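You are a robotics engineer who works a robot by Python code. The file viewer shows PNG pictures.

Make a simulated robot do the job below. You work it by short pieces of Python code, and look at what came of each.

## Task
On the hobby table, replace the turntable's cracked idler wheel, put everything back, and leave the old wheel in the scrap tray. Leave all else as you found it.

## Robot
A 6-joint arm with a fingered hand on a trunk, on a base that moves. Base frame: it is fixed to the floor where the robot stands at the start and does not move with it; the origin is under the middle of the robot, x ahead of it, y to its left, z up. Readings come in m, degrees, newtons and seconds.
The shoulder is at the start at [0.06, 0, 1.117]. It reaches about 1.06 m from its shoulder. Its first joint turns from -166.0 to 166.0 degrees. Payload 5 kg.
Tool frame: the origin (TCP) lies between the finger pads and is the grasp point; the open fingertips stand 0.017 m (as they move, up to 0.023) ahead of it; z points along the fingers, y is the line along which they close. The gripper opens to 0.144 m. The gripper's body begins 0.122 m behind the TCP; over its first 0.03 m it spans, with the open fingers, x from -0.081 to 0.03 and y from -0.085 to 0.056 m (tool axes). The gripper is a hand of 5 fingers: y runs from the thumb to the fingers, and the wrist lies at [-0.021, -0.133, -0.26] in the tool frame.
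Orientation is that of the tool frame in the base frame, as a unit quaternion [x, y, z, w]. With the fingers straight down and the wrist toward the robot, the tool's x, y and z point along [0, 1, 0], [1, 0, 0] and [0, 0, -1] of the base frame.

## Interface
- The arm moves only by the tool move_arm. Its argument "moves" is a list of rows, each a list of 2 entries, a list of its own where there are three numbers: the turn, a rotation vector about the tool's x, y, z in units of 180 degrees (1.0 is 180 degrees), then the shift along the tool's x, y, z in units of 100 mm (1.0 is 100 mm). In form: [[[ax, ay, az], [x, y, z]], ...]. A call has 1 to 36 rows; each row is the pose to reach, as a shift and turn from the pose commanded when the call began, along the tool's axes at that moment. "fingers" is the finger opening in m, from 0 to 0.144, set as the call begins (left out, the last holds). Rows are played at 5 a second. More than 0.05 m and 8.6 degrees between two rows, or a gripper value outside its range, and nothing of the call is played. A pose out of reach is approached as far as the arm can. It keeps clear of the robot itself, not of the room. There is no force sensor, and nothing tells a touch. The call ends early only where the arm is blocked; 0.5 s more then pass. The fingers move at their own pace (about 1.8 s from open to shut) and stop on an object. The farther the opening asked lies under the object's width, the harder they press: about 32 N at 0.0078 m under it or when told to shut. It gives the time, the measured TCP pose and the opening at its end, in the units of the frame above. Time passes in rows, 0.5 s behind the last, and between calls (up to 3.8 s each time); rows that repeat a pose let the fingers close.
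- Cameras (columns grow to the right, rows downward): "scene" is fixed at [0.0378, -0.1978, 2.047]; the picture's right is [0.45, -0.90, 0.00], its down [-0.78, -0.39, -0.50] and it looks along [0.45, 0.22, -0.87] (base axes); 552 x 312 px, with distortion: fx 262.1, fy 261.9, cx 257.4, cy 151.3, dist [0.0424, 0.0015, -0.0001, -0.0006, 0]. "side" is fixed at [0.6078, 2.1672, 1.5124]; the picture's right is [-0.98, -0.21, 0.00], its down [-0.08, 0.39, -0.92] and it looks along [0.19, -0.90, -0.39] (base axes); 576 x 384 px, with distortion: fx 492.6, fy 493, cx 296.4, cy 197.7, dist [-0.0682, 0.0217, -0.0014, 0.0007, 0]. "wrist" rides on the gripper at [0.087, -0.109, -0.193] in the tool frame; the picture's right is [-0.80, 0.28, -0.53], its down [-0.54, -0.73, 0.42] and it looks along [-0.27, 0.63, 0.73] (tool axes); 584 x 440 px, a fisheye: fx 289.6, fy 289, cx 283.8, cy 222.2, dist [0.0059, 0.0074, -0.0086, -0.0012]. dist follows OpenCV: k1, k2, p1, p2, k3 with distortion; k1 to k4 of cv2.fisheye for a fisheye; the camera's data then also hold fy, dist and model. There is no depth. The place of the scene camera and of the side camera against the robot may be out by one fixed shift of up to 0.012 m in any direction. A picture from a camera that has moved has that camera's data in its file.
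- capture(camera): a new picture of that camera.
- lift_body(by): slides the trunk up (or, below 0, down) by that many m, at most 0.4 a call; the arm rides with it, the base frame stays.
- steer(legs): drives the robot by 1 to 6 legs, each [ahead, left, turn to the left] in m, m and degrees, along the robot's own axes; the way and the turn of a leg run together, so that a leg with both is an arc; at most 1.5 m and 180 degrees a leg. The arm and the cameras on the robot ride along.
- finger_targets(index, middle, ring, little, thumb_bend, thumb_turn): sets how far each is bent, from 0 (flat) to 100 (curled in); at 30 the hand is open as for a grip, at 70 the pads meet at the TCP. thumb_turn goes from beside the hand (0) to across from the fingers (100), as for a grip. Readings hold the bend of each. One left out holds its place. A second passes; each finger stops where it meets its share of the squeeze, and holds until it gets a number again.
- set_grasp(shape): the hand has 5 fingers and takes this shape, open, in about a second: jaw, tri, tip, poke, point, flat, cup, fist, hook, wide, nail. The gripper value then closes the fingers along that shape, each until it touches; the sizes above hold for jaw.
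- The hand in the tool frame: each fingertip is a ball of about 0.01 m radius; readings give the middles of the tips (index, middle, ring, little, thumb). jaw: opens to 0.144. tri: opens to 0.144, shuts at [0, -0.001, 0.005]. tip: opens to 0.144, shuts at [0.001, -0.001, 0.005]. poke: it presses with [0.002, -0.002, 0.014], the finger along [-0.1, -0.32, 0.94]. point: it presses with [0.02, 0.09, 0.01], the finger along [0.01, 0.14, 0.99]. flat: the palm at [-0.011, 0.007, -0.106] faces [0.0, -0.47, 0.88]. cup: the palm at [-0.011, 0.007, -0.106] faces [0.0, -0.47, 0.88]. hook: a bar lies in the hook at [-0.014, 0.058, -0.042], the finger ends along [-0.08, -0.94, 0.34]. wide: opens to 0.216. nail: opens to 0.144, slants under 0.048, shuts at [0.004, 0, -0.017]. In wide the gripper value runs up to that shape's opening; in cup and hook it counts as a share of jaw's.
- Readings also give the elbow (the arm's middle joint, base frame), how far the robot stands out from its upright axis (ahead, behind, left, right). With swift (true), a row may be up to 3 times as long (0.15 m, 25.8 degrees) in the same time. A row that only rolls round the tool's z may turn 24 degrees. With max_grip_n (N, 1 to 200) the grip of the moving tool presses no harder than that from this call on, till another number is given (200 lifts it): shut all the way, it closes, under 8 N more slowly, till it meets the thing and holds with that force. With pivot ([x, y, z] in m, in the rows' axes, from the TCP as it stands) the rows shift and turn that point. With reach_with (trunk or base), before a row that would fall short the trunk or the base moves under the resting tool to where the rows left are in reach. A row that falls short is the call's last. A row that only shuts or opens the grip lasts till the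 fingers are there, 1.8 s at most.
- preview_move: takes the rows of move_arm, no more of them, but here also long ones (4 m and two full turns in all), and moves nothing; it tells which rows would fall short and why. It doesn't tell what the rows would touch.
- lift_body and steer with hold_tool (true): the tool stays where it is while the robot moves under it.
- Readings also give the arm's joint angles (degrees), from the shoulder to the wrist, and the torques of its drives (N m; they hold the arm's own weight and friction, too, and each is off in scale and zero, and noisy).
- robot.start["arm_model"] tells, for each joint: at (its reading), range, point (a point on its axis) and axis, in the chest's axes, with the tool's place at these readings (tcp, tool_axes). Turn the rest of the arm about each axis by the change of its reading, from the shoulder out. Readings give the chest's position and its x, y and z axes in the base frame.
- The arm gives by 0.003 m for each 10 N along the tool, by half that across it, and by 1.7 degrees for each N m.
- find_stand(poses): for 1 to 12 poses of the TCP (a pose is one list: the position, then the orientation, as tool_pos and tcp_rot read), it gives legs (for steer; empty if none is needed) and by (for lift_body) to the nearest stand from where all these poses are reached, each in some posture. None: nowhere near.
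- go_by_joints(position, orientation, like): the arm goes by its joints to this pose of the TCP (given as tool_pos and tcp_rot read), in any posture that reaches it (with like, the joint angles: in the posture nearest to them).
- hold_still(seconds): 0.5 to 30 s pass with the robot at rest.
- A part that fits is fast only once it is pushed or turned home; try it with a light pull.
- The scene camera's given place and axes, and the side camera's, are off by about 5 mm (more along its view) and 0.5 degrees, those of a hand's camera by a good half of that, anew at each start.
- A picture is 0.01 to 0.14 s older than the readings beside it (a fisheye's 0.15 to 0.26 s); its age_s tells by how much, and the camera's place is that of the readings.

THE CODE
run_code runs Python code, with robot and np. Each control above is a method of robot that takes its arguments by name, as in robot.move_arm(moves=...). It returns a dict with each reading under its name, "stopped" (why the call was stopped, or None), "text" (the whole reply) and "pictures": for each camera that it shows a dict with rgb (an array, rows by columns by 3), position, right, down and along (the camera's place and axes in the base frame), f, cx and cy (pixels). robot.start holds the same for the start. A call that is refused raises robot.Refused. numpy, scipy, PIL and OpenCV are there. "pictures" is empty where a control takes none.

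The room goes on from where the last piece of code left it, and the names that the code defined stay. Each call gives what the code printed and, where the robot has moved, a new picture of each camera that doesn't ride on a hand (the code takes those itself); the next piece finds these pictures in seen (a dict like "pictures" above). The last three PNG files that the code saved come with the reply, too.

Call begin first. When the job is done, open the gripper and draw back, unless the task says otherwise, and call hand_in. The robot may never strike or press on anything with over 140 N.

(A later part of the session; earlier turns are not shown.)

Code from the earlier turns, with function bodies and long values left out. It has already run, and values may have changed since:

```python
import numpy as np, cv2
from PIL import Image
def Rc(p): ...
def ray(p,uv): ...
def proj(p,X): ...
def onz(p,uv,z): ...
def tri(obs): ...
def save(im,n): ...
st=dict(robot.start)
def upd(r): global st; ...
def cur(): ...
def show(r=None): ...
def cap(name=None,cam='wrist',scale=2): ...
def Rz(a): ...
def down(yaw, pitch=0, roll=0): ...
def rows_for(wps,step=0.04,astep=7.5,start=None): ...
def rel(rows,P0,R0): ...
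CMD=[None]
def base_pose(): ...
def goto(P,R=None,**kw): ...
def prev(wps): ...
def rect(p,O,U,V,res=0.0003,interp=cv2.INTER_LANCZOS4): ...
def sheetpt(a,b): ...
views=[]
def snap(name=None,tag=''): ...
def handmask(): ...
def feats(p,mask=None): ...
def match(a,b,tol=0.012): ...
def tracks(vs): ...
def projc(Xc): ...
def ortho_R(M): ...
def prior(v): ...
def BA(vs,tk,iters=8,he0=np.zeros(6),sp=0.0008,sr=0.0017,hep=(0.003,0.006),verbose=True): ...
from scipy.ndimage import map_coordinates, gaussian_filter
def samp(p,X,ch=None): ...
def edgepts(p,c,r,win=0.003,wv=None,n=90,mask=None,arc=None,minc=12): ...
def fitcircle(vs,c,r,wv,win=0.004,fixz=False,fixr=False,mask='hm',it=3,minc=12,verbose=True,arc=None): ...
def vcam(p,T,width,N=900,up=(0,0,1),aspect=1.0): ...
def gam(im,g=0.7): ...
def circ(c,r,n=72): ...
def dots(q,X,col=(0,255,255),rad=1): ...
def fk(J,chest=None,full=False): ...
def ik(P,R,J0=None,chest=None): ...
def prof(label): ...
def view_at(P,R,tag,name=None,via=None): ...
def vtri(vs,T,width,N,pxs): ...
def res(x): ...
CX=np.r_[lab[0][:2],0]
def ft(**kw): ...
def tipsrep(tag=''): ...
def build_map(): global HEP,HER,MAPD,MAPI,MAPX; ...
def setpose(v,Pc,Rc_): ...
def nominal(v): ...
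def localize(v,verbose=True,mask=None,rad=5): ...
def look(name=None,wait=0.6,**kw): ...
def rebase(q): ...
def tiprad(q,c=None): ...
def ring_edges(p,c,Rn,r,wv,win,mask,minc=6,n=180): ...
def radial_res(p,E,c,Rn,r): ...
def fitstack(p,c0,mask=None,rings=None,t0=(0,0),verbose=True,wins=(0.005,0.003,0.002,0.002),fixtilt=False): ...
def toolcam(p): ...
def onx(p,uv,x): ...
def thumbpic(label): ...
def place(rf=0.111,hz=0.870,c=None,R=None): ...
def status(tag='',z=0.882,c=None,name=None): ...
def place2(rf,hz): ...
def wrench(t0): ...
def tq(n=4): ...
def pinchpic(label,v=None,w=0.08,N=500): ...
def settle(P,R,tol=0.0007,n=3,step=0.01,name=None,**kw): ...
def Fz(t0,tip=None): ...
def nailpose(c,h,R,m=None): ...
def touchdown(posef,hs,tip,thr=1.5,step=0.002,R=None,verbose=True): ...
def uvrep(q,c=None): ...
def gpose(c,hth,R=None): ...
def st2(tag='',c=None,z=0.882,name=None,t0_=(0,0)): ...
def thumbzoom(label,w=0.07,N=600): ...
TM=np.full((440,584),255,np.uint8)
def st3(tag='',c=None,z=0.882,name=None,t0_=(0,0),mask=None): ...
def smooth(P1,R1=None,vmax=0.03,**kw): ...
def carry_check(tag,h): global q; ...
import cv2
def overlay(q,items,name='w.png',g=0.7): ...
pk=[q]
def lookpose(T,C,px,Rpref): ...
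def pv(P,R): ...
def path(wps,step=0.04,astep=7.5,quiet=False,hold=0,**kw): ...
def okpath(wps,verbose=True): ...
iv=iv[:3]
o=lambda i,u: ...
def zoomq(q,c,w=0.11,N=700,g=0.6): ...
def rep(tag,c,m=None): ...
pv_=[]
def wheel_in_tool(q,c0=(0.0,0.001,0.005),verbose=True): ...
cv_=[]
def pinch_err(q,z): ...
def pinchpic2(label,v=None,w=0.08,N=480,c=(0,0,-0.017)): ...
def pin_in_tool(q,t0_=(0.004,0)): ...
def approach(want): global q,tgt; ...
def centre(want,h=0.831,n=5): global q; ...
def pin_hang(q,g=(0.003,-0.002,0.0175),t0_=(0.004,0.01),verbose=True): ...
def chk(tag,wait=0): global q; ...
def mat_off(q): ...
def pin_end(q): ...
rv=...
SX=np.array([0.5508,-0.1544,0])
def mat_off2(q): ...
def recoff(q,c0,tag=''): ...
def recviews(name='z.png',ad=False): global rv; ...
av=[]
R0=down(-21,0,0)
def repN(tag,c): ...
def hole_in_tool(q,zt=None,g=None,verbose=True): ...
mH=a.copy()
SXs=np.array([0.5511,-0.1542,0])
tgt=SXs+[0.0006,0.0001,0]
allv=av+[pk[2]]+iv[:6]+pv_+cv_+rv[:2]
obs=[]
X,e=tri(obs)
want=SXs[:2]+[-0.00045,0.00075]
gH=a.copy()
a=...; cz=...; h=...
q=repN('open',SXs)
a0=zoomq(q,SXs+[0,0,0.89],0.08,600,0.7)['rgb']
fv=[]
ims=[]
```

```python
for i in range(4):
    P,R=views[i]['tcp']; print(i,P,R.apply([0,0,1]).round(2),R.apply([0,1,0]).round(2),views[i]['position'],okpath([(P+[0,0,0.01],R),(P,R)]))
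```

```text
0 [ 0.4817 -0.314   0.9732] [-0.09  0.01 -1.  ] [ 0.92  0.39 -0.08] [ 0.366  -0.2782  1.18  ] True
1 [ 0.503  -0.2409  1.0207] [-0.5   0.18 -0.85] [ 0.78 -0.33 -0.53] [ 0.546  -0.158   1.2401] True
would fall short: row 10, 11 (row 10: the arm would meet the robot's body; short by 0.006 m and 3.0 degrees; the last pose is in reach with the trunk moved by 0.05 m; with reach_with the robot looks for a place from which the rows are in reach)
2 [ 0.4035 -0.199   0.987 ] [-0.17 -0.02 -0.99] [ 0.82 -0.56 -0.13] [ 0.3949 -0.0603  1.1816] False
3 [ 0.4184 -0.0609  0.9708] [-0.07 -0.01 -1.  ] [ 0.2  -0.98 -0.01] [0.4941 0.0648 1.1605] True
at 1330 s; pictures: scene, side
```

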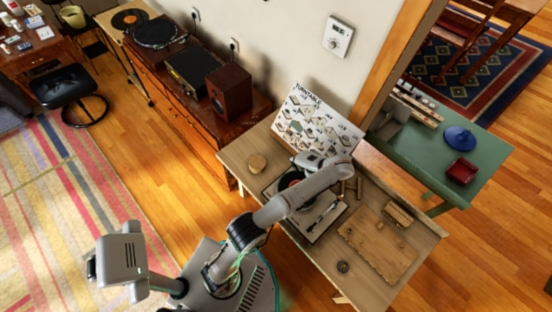

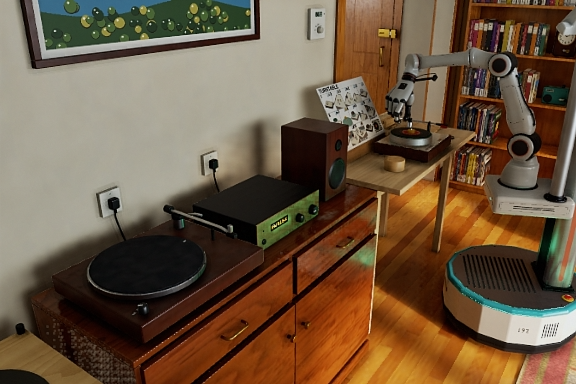

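```python
goto(base_pose()[0]*[1,1,0]+[0,0,0.985],step=0.03,quiet=True)
cmp_=[]
for i,via in ((0,[(np.array([0.53,-0.25,0.99]),down(25,0,0))]),(3,[(np.array([0.55,-0.15,0.99]),down(-10,0,0)),(np.array([0.52,-0.08,0.985]),down(-60,0,0))])):
    P,R=views[i]['tcp']; wp=via+[(P,R)]
    if not okpath(wp): continue
    path(wp,step=0.03,astep=7,hold=1); v=look(); old=localize(views[i],verbose=False)
    cmp_.append((old,v))
rows=[]
for old,v in cmp_:
    rows.append(np.hstack([zoomq(x_,SXs+[0,0,0.888],0.06,600,0.7)['rgb'] for x_ in (old,v)]))
save(np.vstack(rows),'z.png')
rows=[]
for old,v in cmp_:
    rows.append(np.hstack([zoomq(x_,SXs+[0,-0.03,0.86],0.42,600,0.7)['rgb'] for x_ in (old,v)]))
save(np.vstack(rows),'a.png')
```

```text
t 1333 pos [ 0.4814 -0.3146  0.9738] err mm [-0.3 -0.6  0.6] deg [-0.1  -0.35 -0.09] w 0.0422 J [49.8, 6.0, 0.0, 88.7, 4.6, 93.1, -104.7]
loc n 624 inl 457 med 0.39 shift mm [ 0.5  0.1 -0.2] tcp [ 0.4816 -0.3142  0.9741] vs cmd mm [-0.1 -0.2  0.9] deg [-0.13 -0.2  -0.18]
t 1338 pos [ 0.4196 -0.0619  0.9696] err mm [ 1.2 -1.  -1.2] deg [-0.08 -0.47 -0.35] w 0.0422 J [-14.4, -20.7, 0.0, 117.3, -71.8, 108.1, 60.0]
loc n 385 inl 302 med 0.31 shift mm [-0.5  0.8 -0.4] tcp [ 0.4191 -0.0611  0.9702] vs cmd mm [ 0.7 -0.2 -0.6] deg [ 0.01 -0.27 -0.33]
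at 1339 s; pictures: scene, side, z.png, a.png
```

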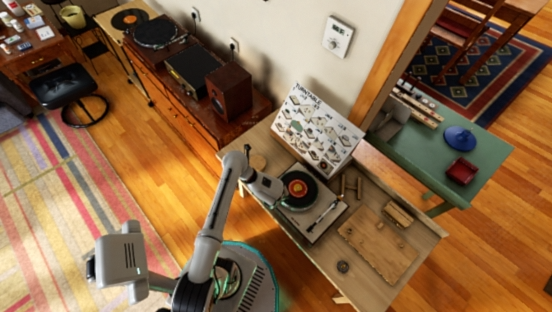

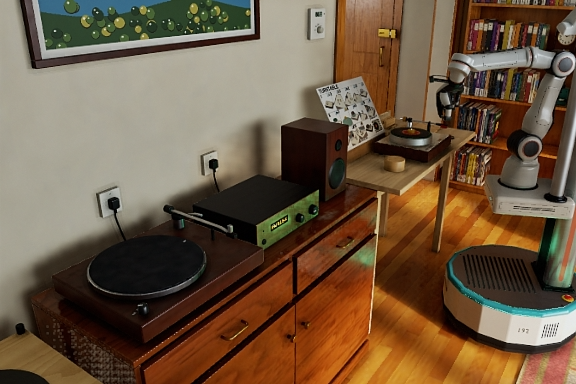

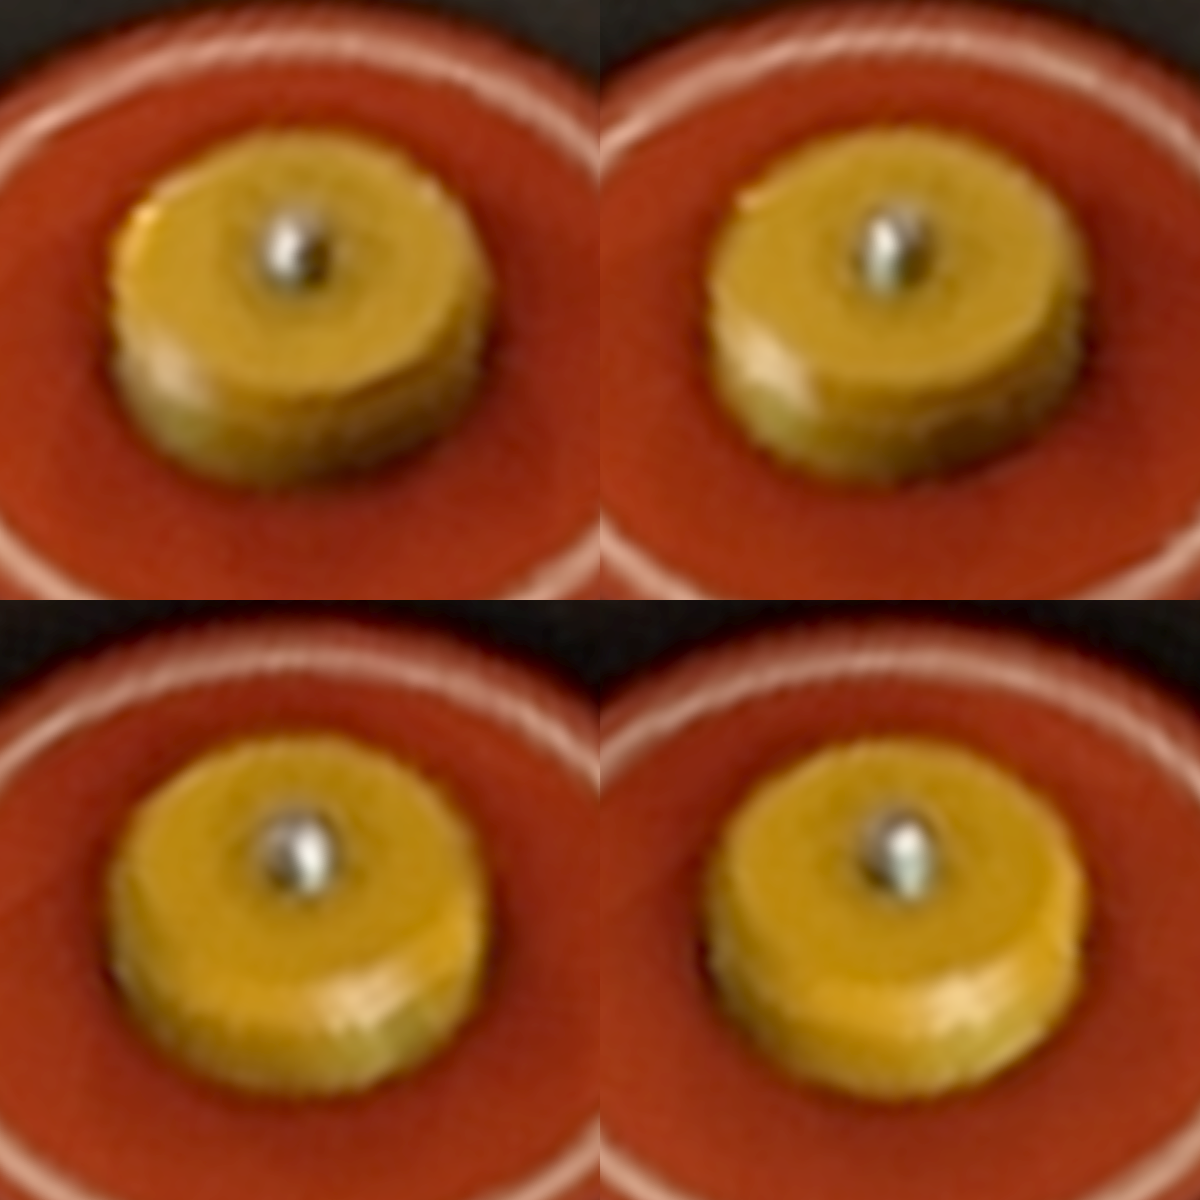

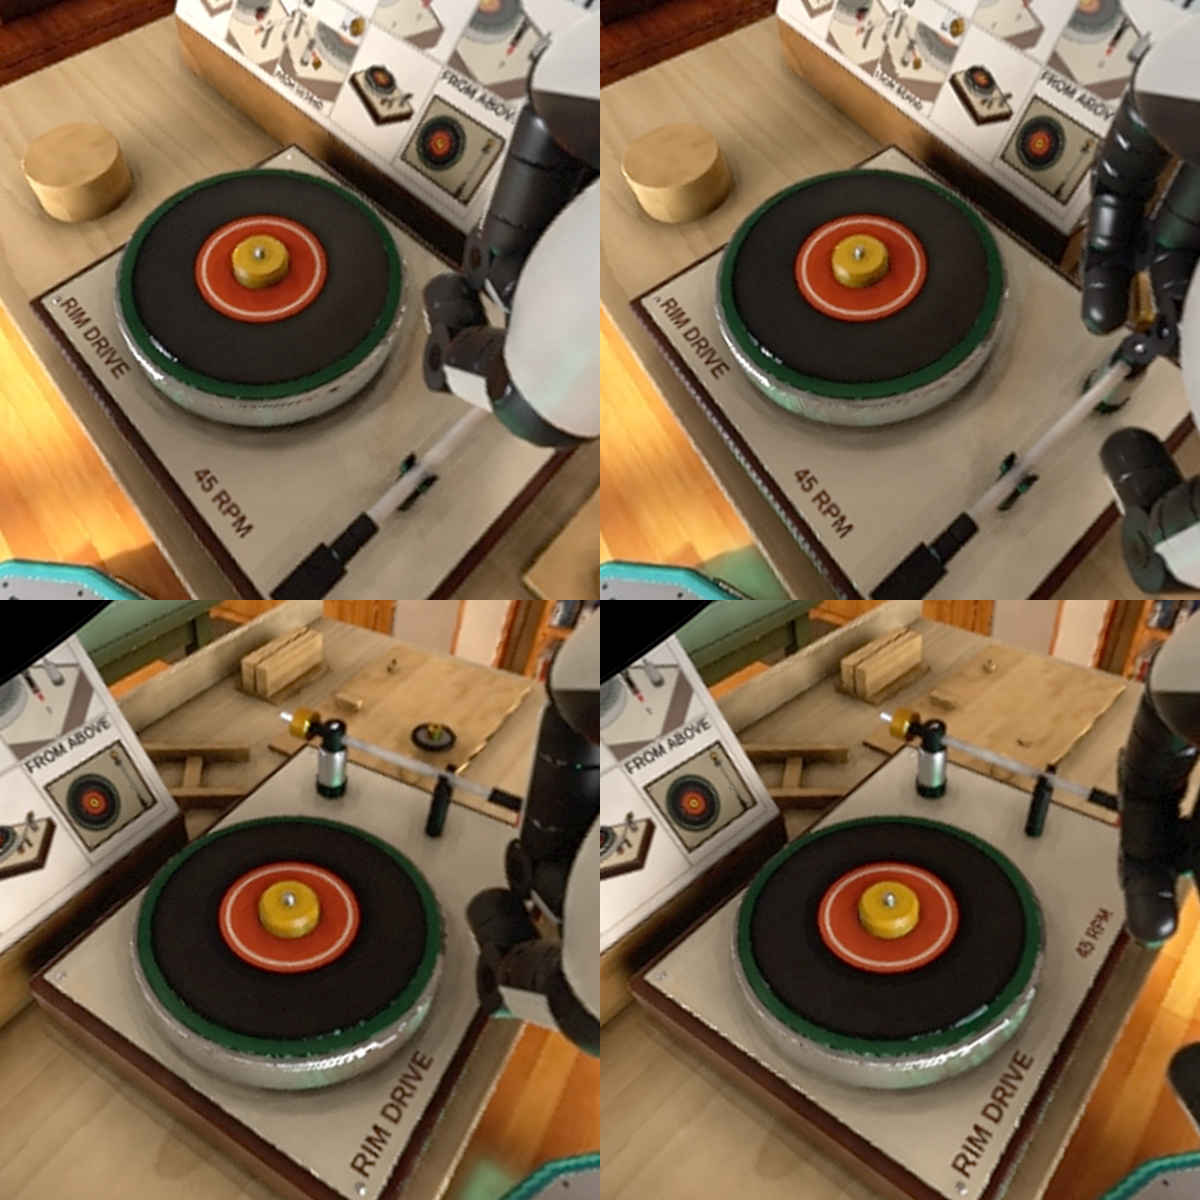

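```python
s=cap(None,'scene'); d=cap(None,'side')
Image.fromarray(gam(s['rgb'][60:230,350:530],0.8)).resize((180*6,170*6),Image.LANCZOS).save('sc.png')
Image.fromarray(gam(s['rgb'],0.8)).resize((552*3,312*3),Image.LANCZOS).save('sc2.png')
Image.fromarray(gam(d['rgb'],0.7)).resize((576*3,384*3),Image.LANCZOS).save('sd.png')
```

```text
at 1339 s; pictures: sc.png, sc2.png, sd.png
```

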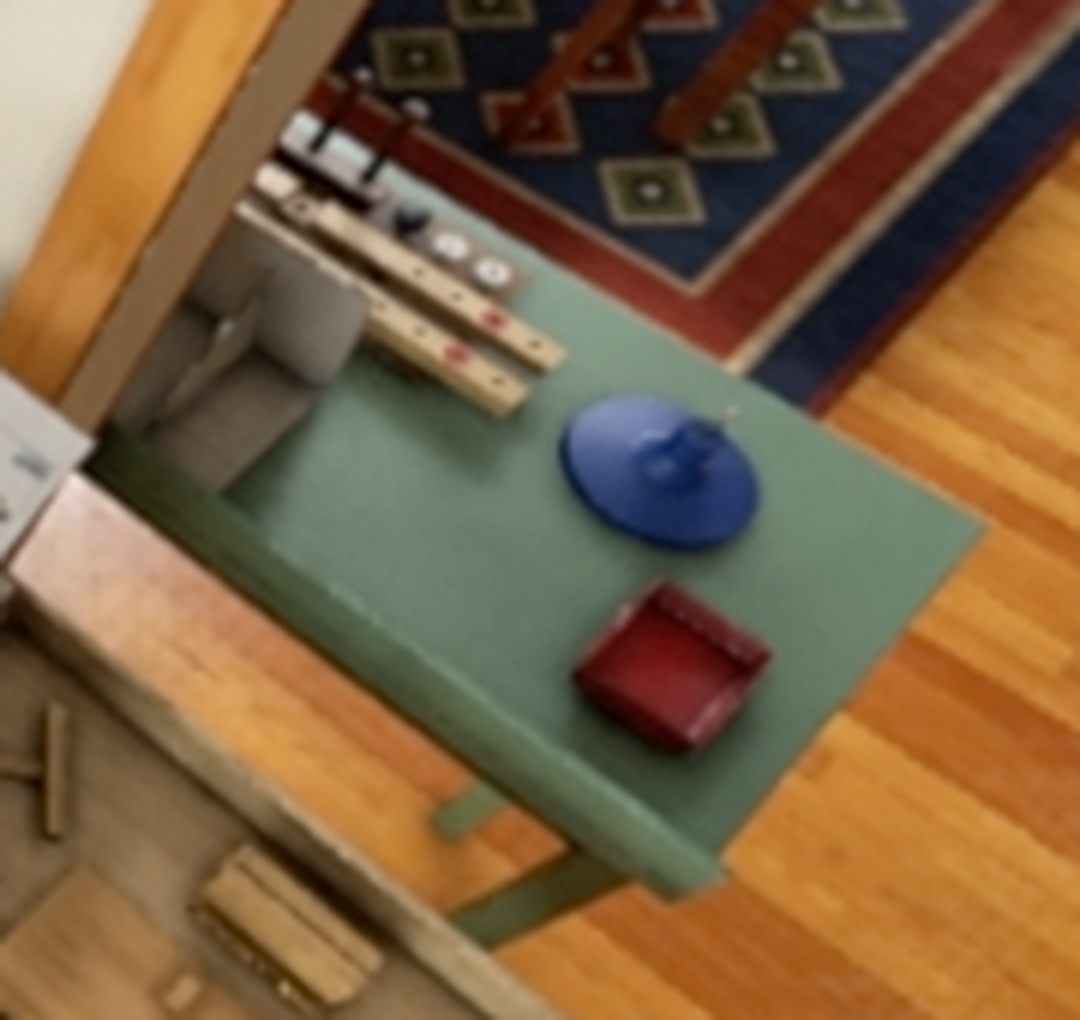

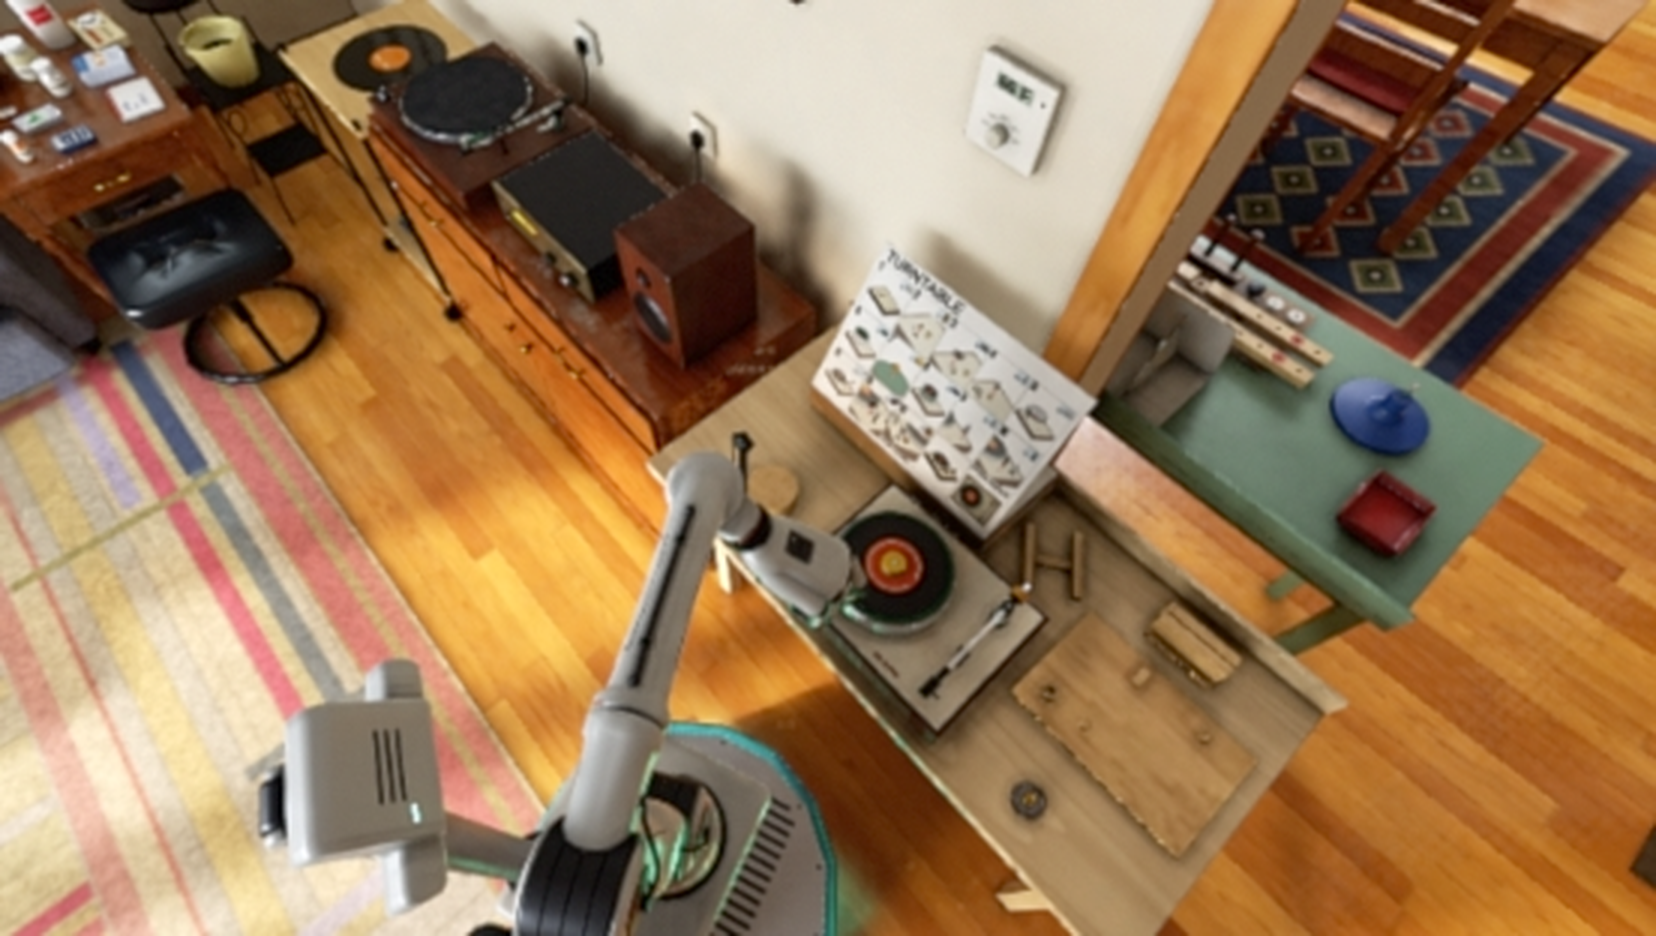

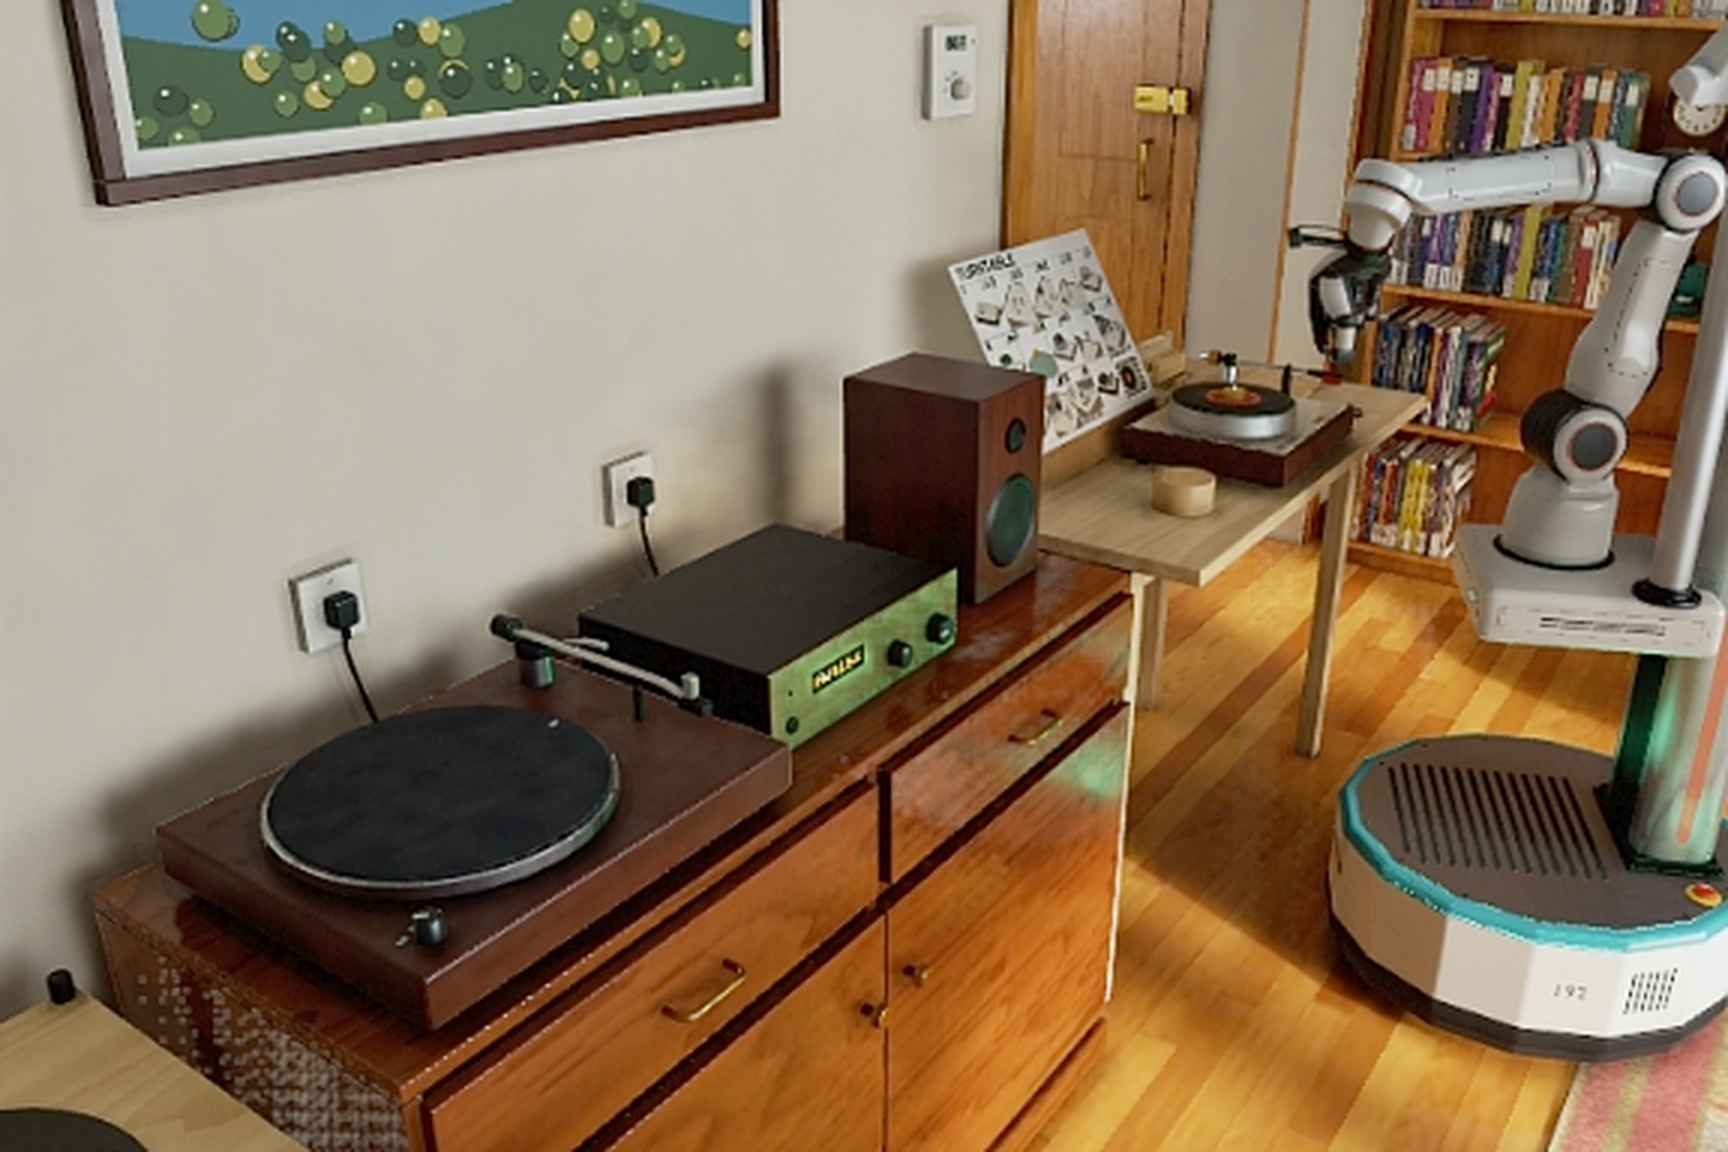

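```python
wp=[(np.array([0.52,-0.08,0.99]),down(-50,0,0)),(np.array([0.56,-0.2,1.0]),down(-25,0,0))]
print(okpath(wp)); path(wp,step=0.03,astep=7,quiet=True)
upd(robot.lift_body(by=0.25)); CMD[0]=None; print(st['tool_pos'],st['trunk travel left (down, up)'],st['chest position'])
tv=[]
for T_,C_,Rp_ in [(np.array([0.85,-0.25,0.8]),np.array([0.66,-0.33,1.5]),down(-20,10,0)),(np.array([1.07,-0.88,0.8]),np.array([0.58,-0.45,1.42]),down(-30,20,0))]:
    P,R=lookpose(T_,C_,(200,200),Rp_); print(P,R.apply([0,0,1]).round(2),R.apply([0,1,0]).round(2),okpath([(P,R)])); tv.append((P,R))
```

```text
True
[0.5579, -0.2006, 1.2497] [-0.556, 0.034] [0.0128, -0.0131, 1.1471]
would fall short: row 5 (row 5: the arm is stretched; short by 0.046 m and 5.0 degrees; no clear posture reaches the last pose from here; it does with the base 0.2 m ahead and 0.0 to the left; it does with the tool turned by [-7.0, -29.0, -5.0] degrees about the base axes; with reach_with the robot looks for a place from which the rows are in reach)
[ 0.6755 -0.3856  1.269 ] [-0.33  0.24 -0.91] [ 0.91 -0.17 -0.37] False
[ 0.6339 -0.6193  1.2614] [ 0.1  -0.19 -0.98] [ 0.8  -0.57  0.19] True
at 1345 s; pictures: scene, side
```

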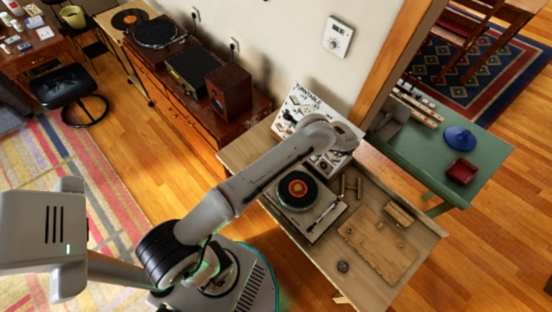

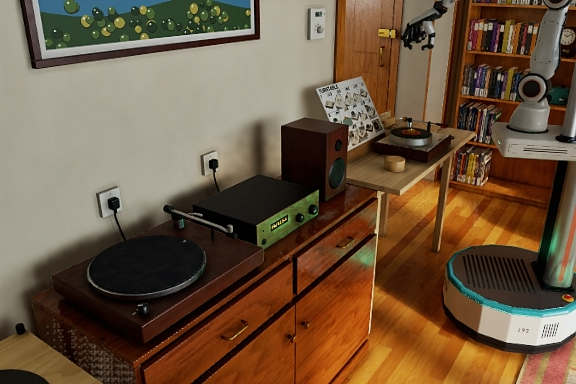

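```python
P,R=tv[1]; path([(P,R)],step=0.035,hold=1); v1=look('w1.png')
P,R=lookpose(np.array([0.85,-0.15,0.82]),np.array([0.64,-0.62,1.33]),(200,230),down(20,10,0)); print(P,R.apply([0,0,1]).round(2),R.apply([0,1,0]).round(2))
if okpath([(P,R)]): path([(P,R)],step=0.035,hold=1); v2=look('w2.png')
save(zoomq(v1,[1.07,-0.88,0.8],0.5,900,0.7)['rgb'],'z.png')
```

```text
t 1348 pos [ 0.6347 -0.6208  1.2609] err mm [ 0.8 -1.5 -0.5] deg [ 0.3   0.34 -0.1 ] w 0.0422 J [50.1, 36.1, 0.0, 46.3, -7.1, 57.3, -33.7]
loc n 77 inl 30 med 1.21 shift mm [-0.  -0.1 -0.2] tcp [ 0.6348 -0.6202  1.261 ] vs cmd mm [ 0.8 -0.9 -0.4] deg [ 0.34  0.2  -0.07]
[ 0.7486 -0.5288  1.1388] [-0.15  0.44 -0.89] [0.79 0.6  0.16]
would fall short: row 2, 3, 4, 5, 6, 7, 8, 9 (row 2: the arm is stretched; short by 0.015 m and 7.0 degrees; no clear posture reaches the last pose from here; it does with the base 0.212 m ahead and -0.212 to the left; with reach_with the robot looks for a place from which the rows are in reach)
at 1349 s; pictures: scene, side, w1.png, z.png
```

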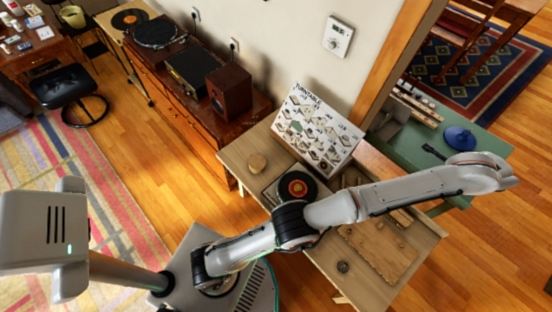

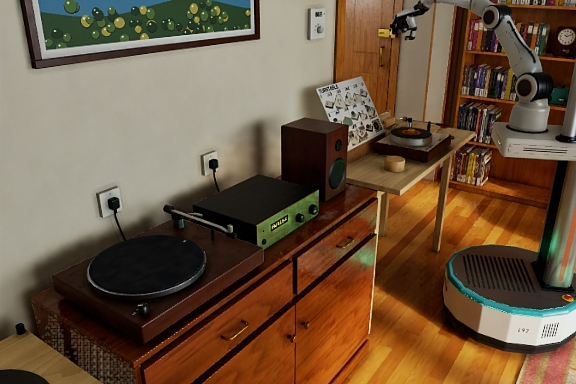

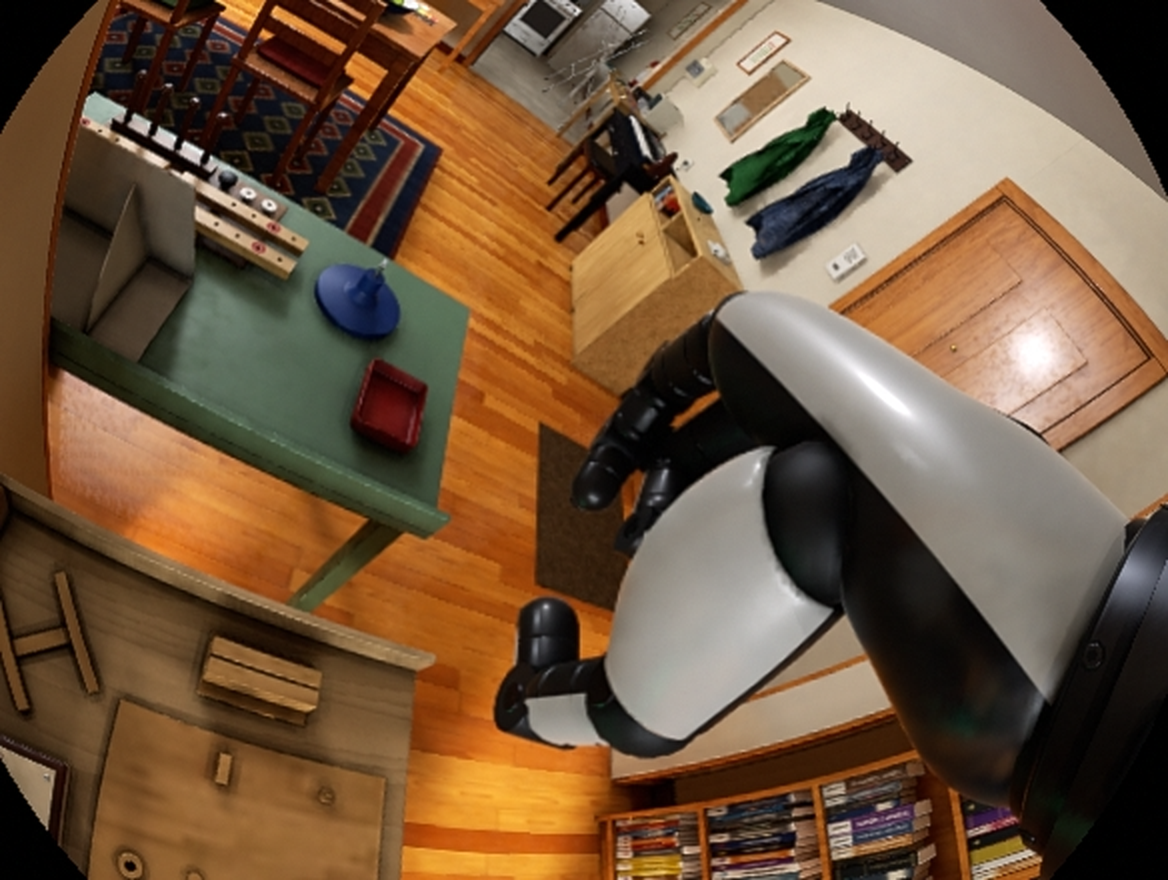

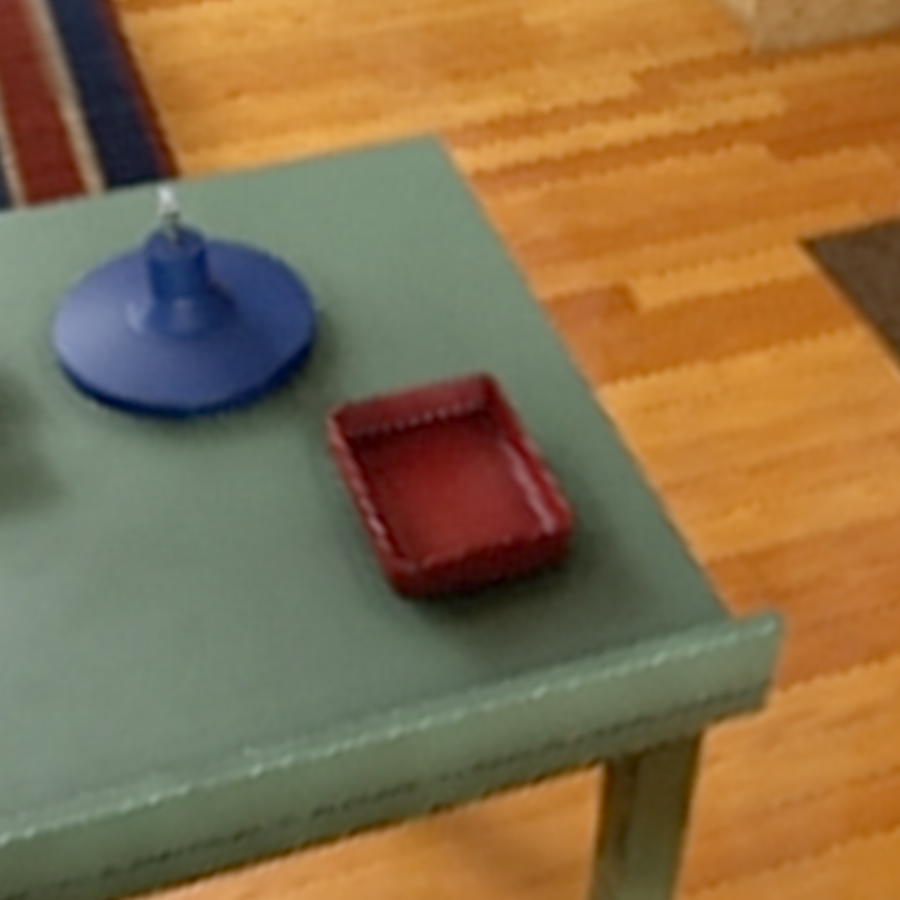

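```python
pan=[]
def armpose(az,r=0.5,z=1.3,pitch=15): 
    a=np.radians(az); return np.array([0.06+r*np.cos(a),r*np.sin(a),z]),down(az,pitch,0)
for azs in ([-30,-10],[10,30],[50,70],[90,110]):
    wp=[armpose(a) for a in azs]
    if not okpath(wp): break
    path(wp,step=0.045,astep=8,hold=1,quiet=True); upd(robot.hold_still(seconds=0.5)); v=cap(); v['tcp']=cur(); v=nominal(v); pan.append(v)
for i,v in enumerate(pan[:3]): save(cv2.resize(gam(v['rgb'],0.8),None,fx=2.2,fy=2.2,interpolation=cv2.INTER_CUBIC),'p%d.png'%i)
print(len(pan))
```

```text
would fall short: row 8, 9, 10, 11, 12 (row 8: the arm would meet the robot's body; short by 0.032 m and 1.0 degrees; another posture of the arm reaches the last pose; with reach_with the robot looks for a place from which the rows are in reach)
0
at 1349 s; pictures: scene, side
```

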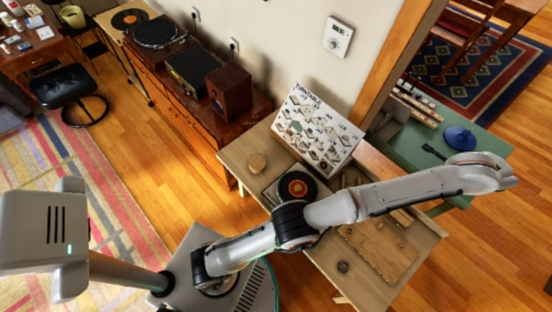

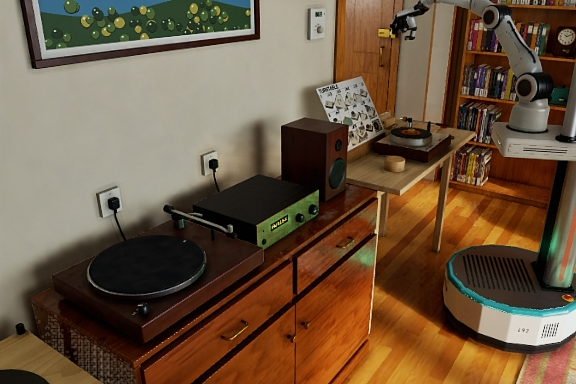

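```python
def armpose(az,r=0.62,z=1.3,pitch=10): 
    a=np.radians(az); return np.array([0.06+r*np.cos(a),r*np.sin(a),z]),down(az,pitch,0)
for azs in ([-30,-10],[10,30],[50,70],[90,110]):
    wp=[armpose(a) for a in azs]
    if not okpath(wp): break
    path(wp,step=0.045,astep=8,hold=1,quiet=True); upd(robot.hold_still(seconds=0.5)); v=cap(); v['tcp']=cur(); v=nominal(v); pan.append(v)
for i,v in enumerate(pan[:3]): save(cv2.resize(gam(v['rgb'],0.8),None,fx=2.2,fy=2.2,interpolation=cv2.INTER_CUBIC),'p%d.png'%i)
print(len(pan))
```

```text
would fall short: row 10 (row 10: the arm would meet the robot's body; short by 0.035 m and 3.0 degrees; the last pose is in reach with the trunk moved by -0.2 m; with reach_with the robot looks for a place from which the rows are in reach)
3
at 1360 s; pictures: scene, side, p0.png, p1.png, p2.png
```

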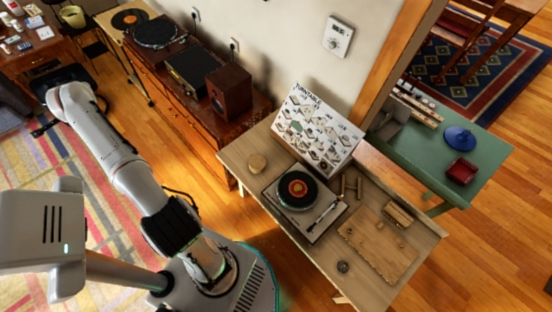

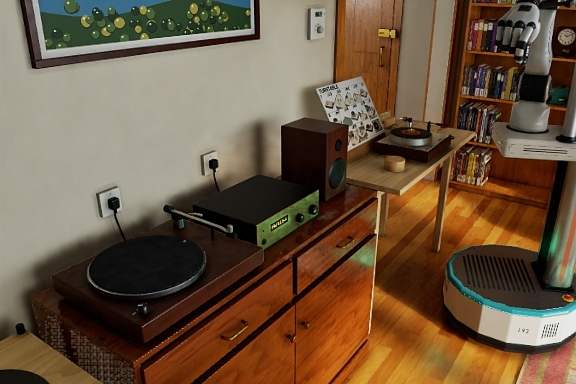

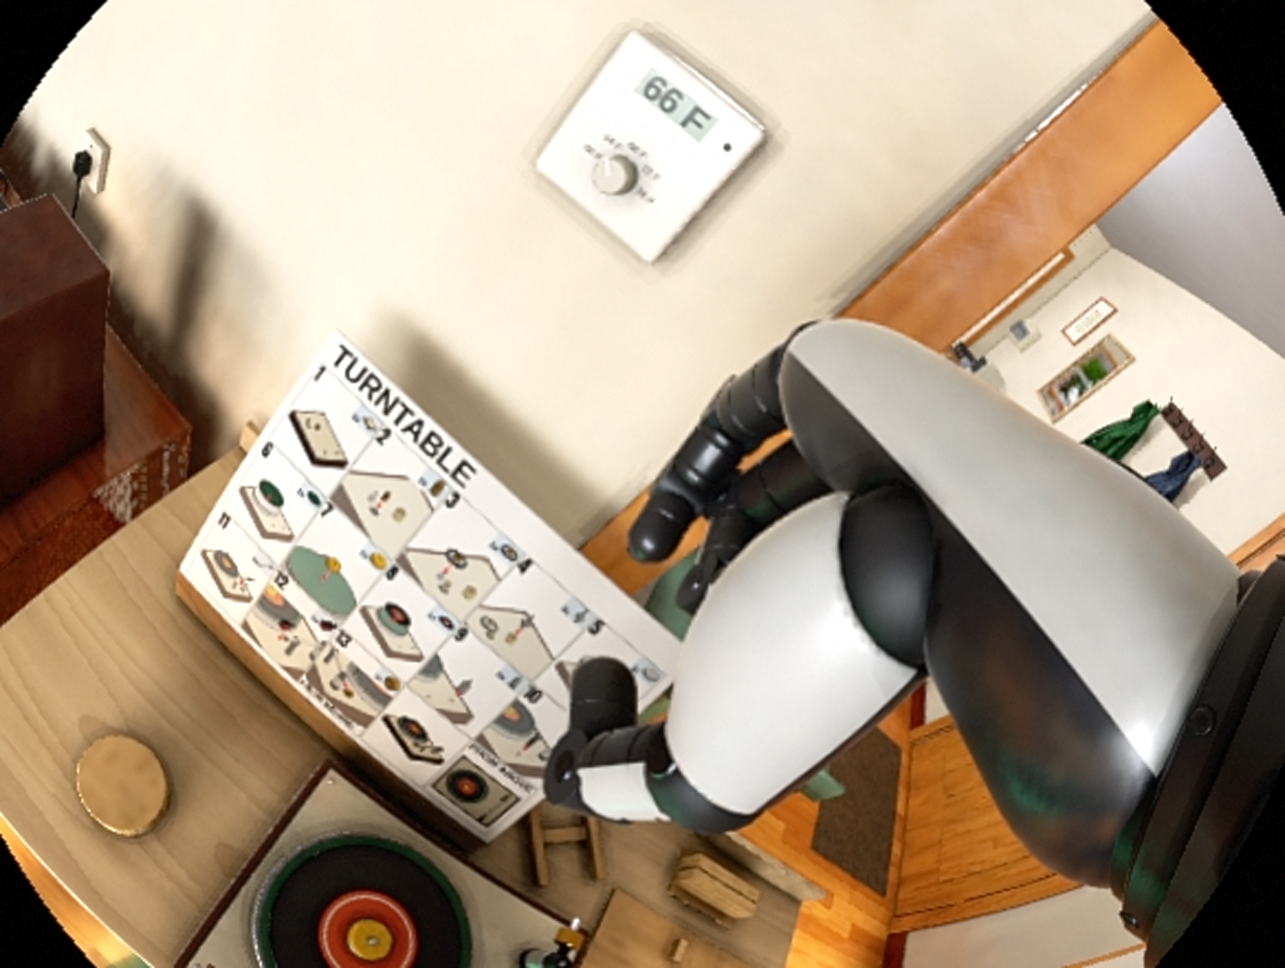

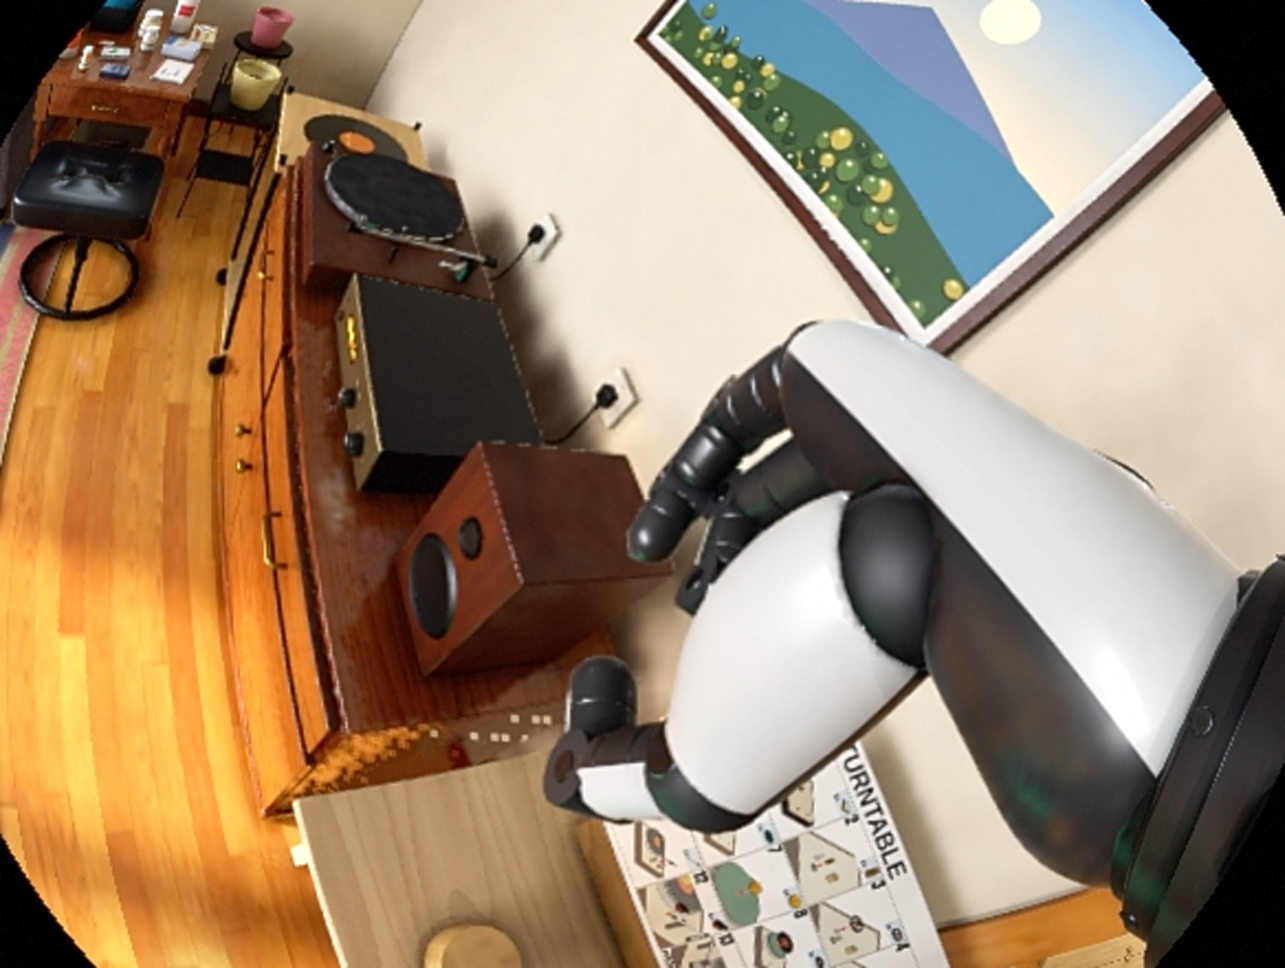

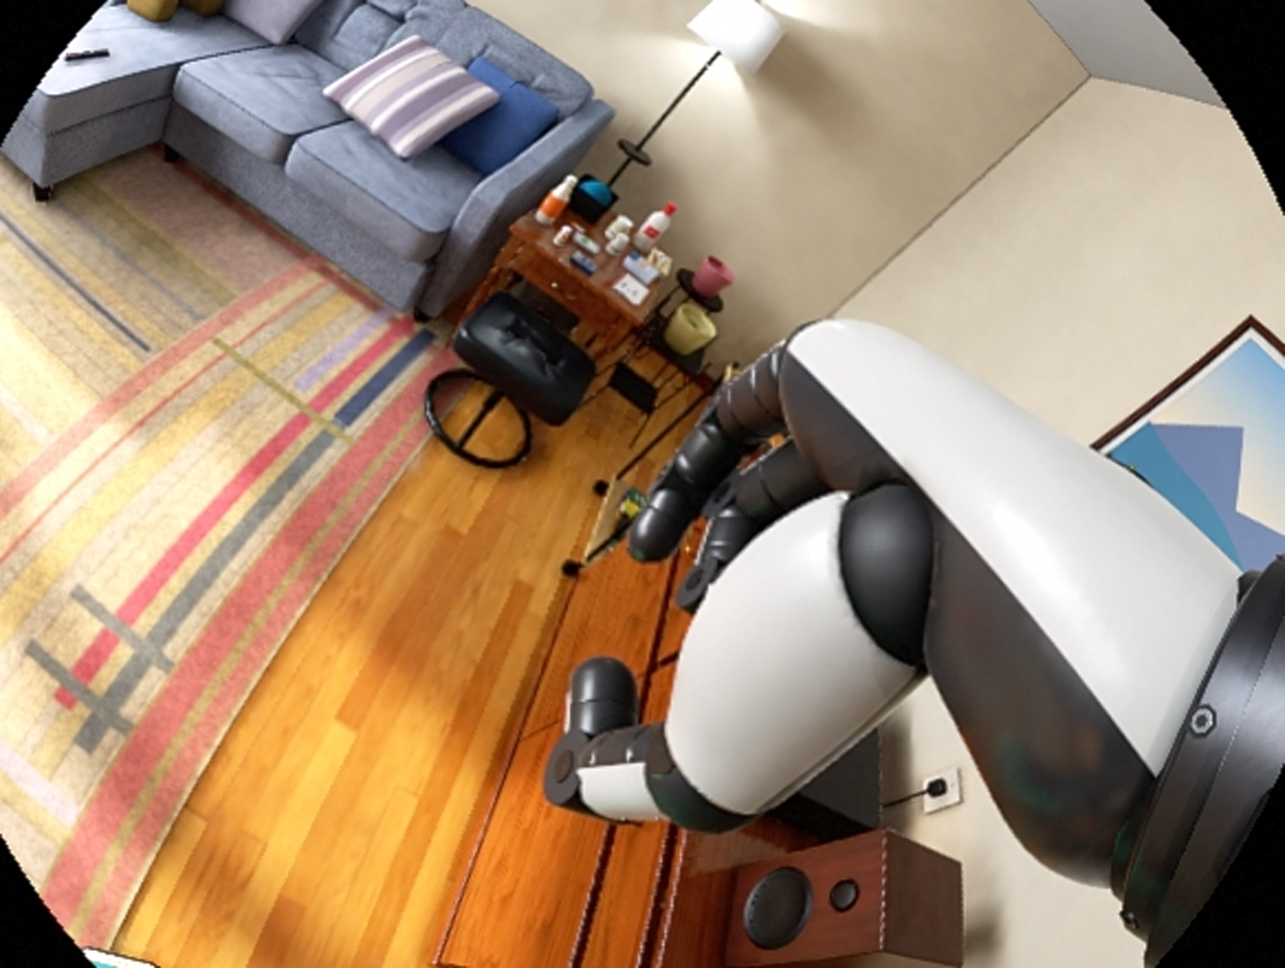

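```python
P,_=armpose(70); pan2=[]
for yaw in (115,160):
    wp=[(P,down(yaw,0,0))]
    if not okpath(wp): break
    path(wp,step=0.045,astep=8,hold=1,quiet=True); upd(robot.hold_still(seconds=0.5)); v=cap(); v['tcp']=cur(); v=nominal(v); pan2.append(v); print(st['joint angles'])
for i,v in enumerate(pan2[:3]): save(cv2.resize(gam(v['rgb'],0.8),None,fx=2.2,fy=2.2,interpolation=cv2.INTER_CUBIC),'p%d.png'%i)
```

```text
[-60.9, 18.9, 0.0, 63.9, 2.8, 89.8, -82.7]
[-60.1, 54.3, 0.0, 6.4, -28.7, 159.2, -146.5]
at 1366 s; pictures: scene, side, p0.png, p1.png
```

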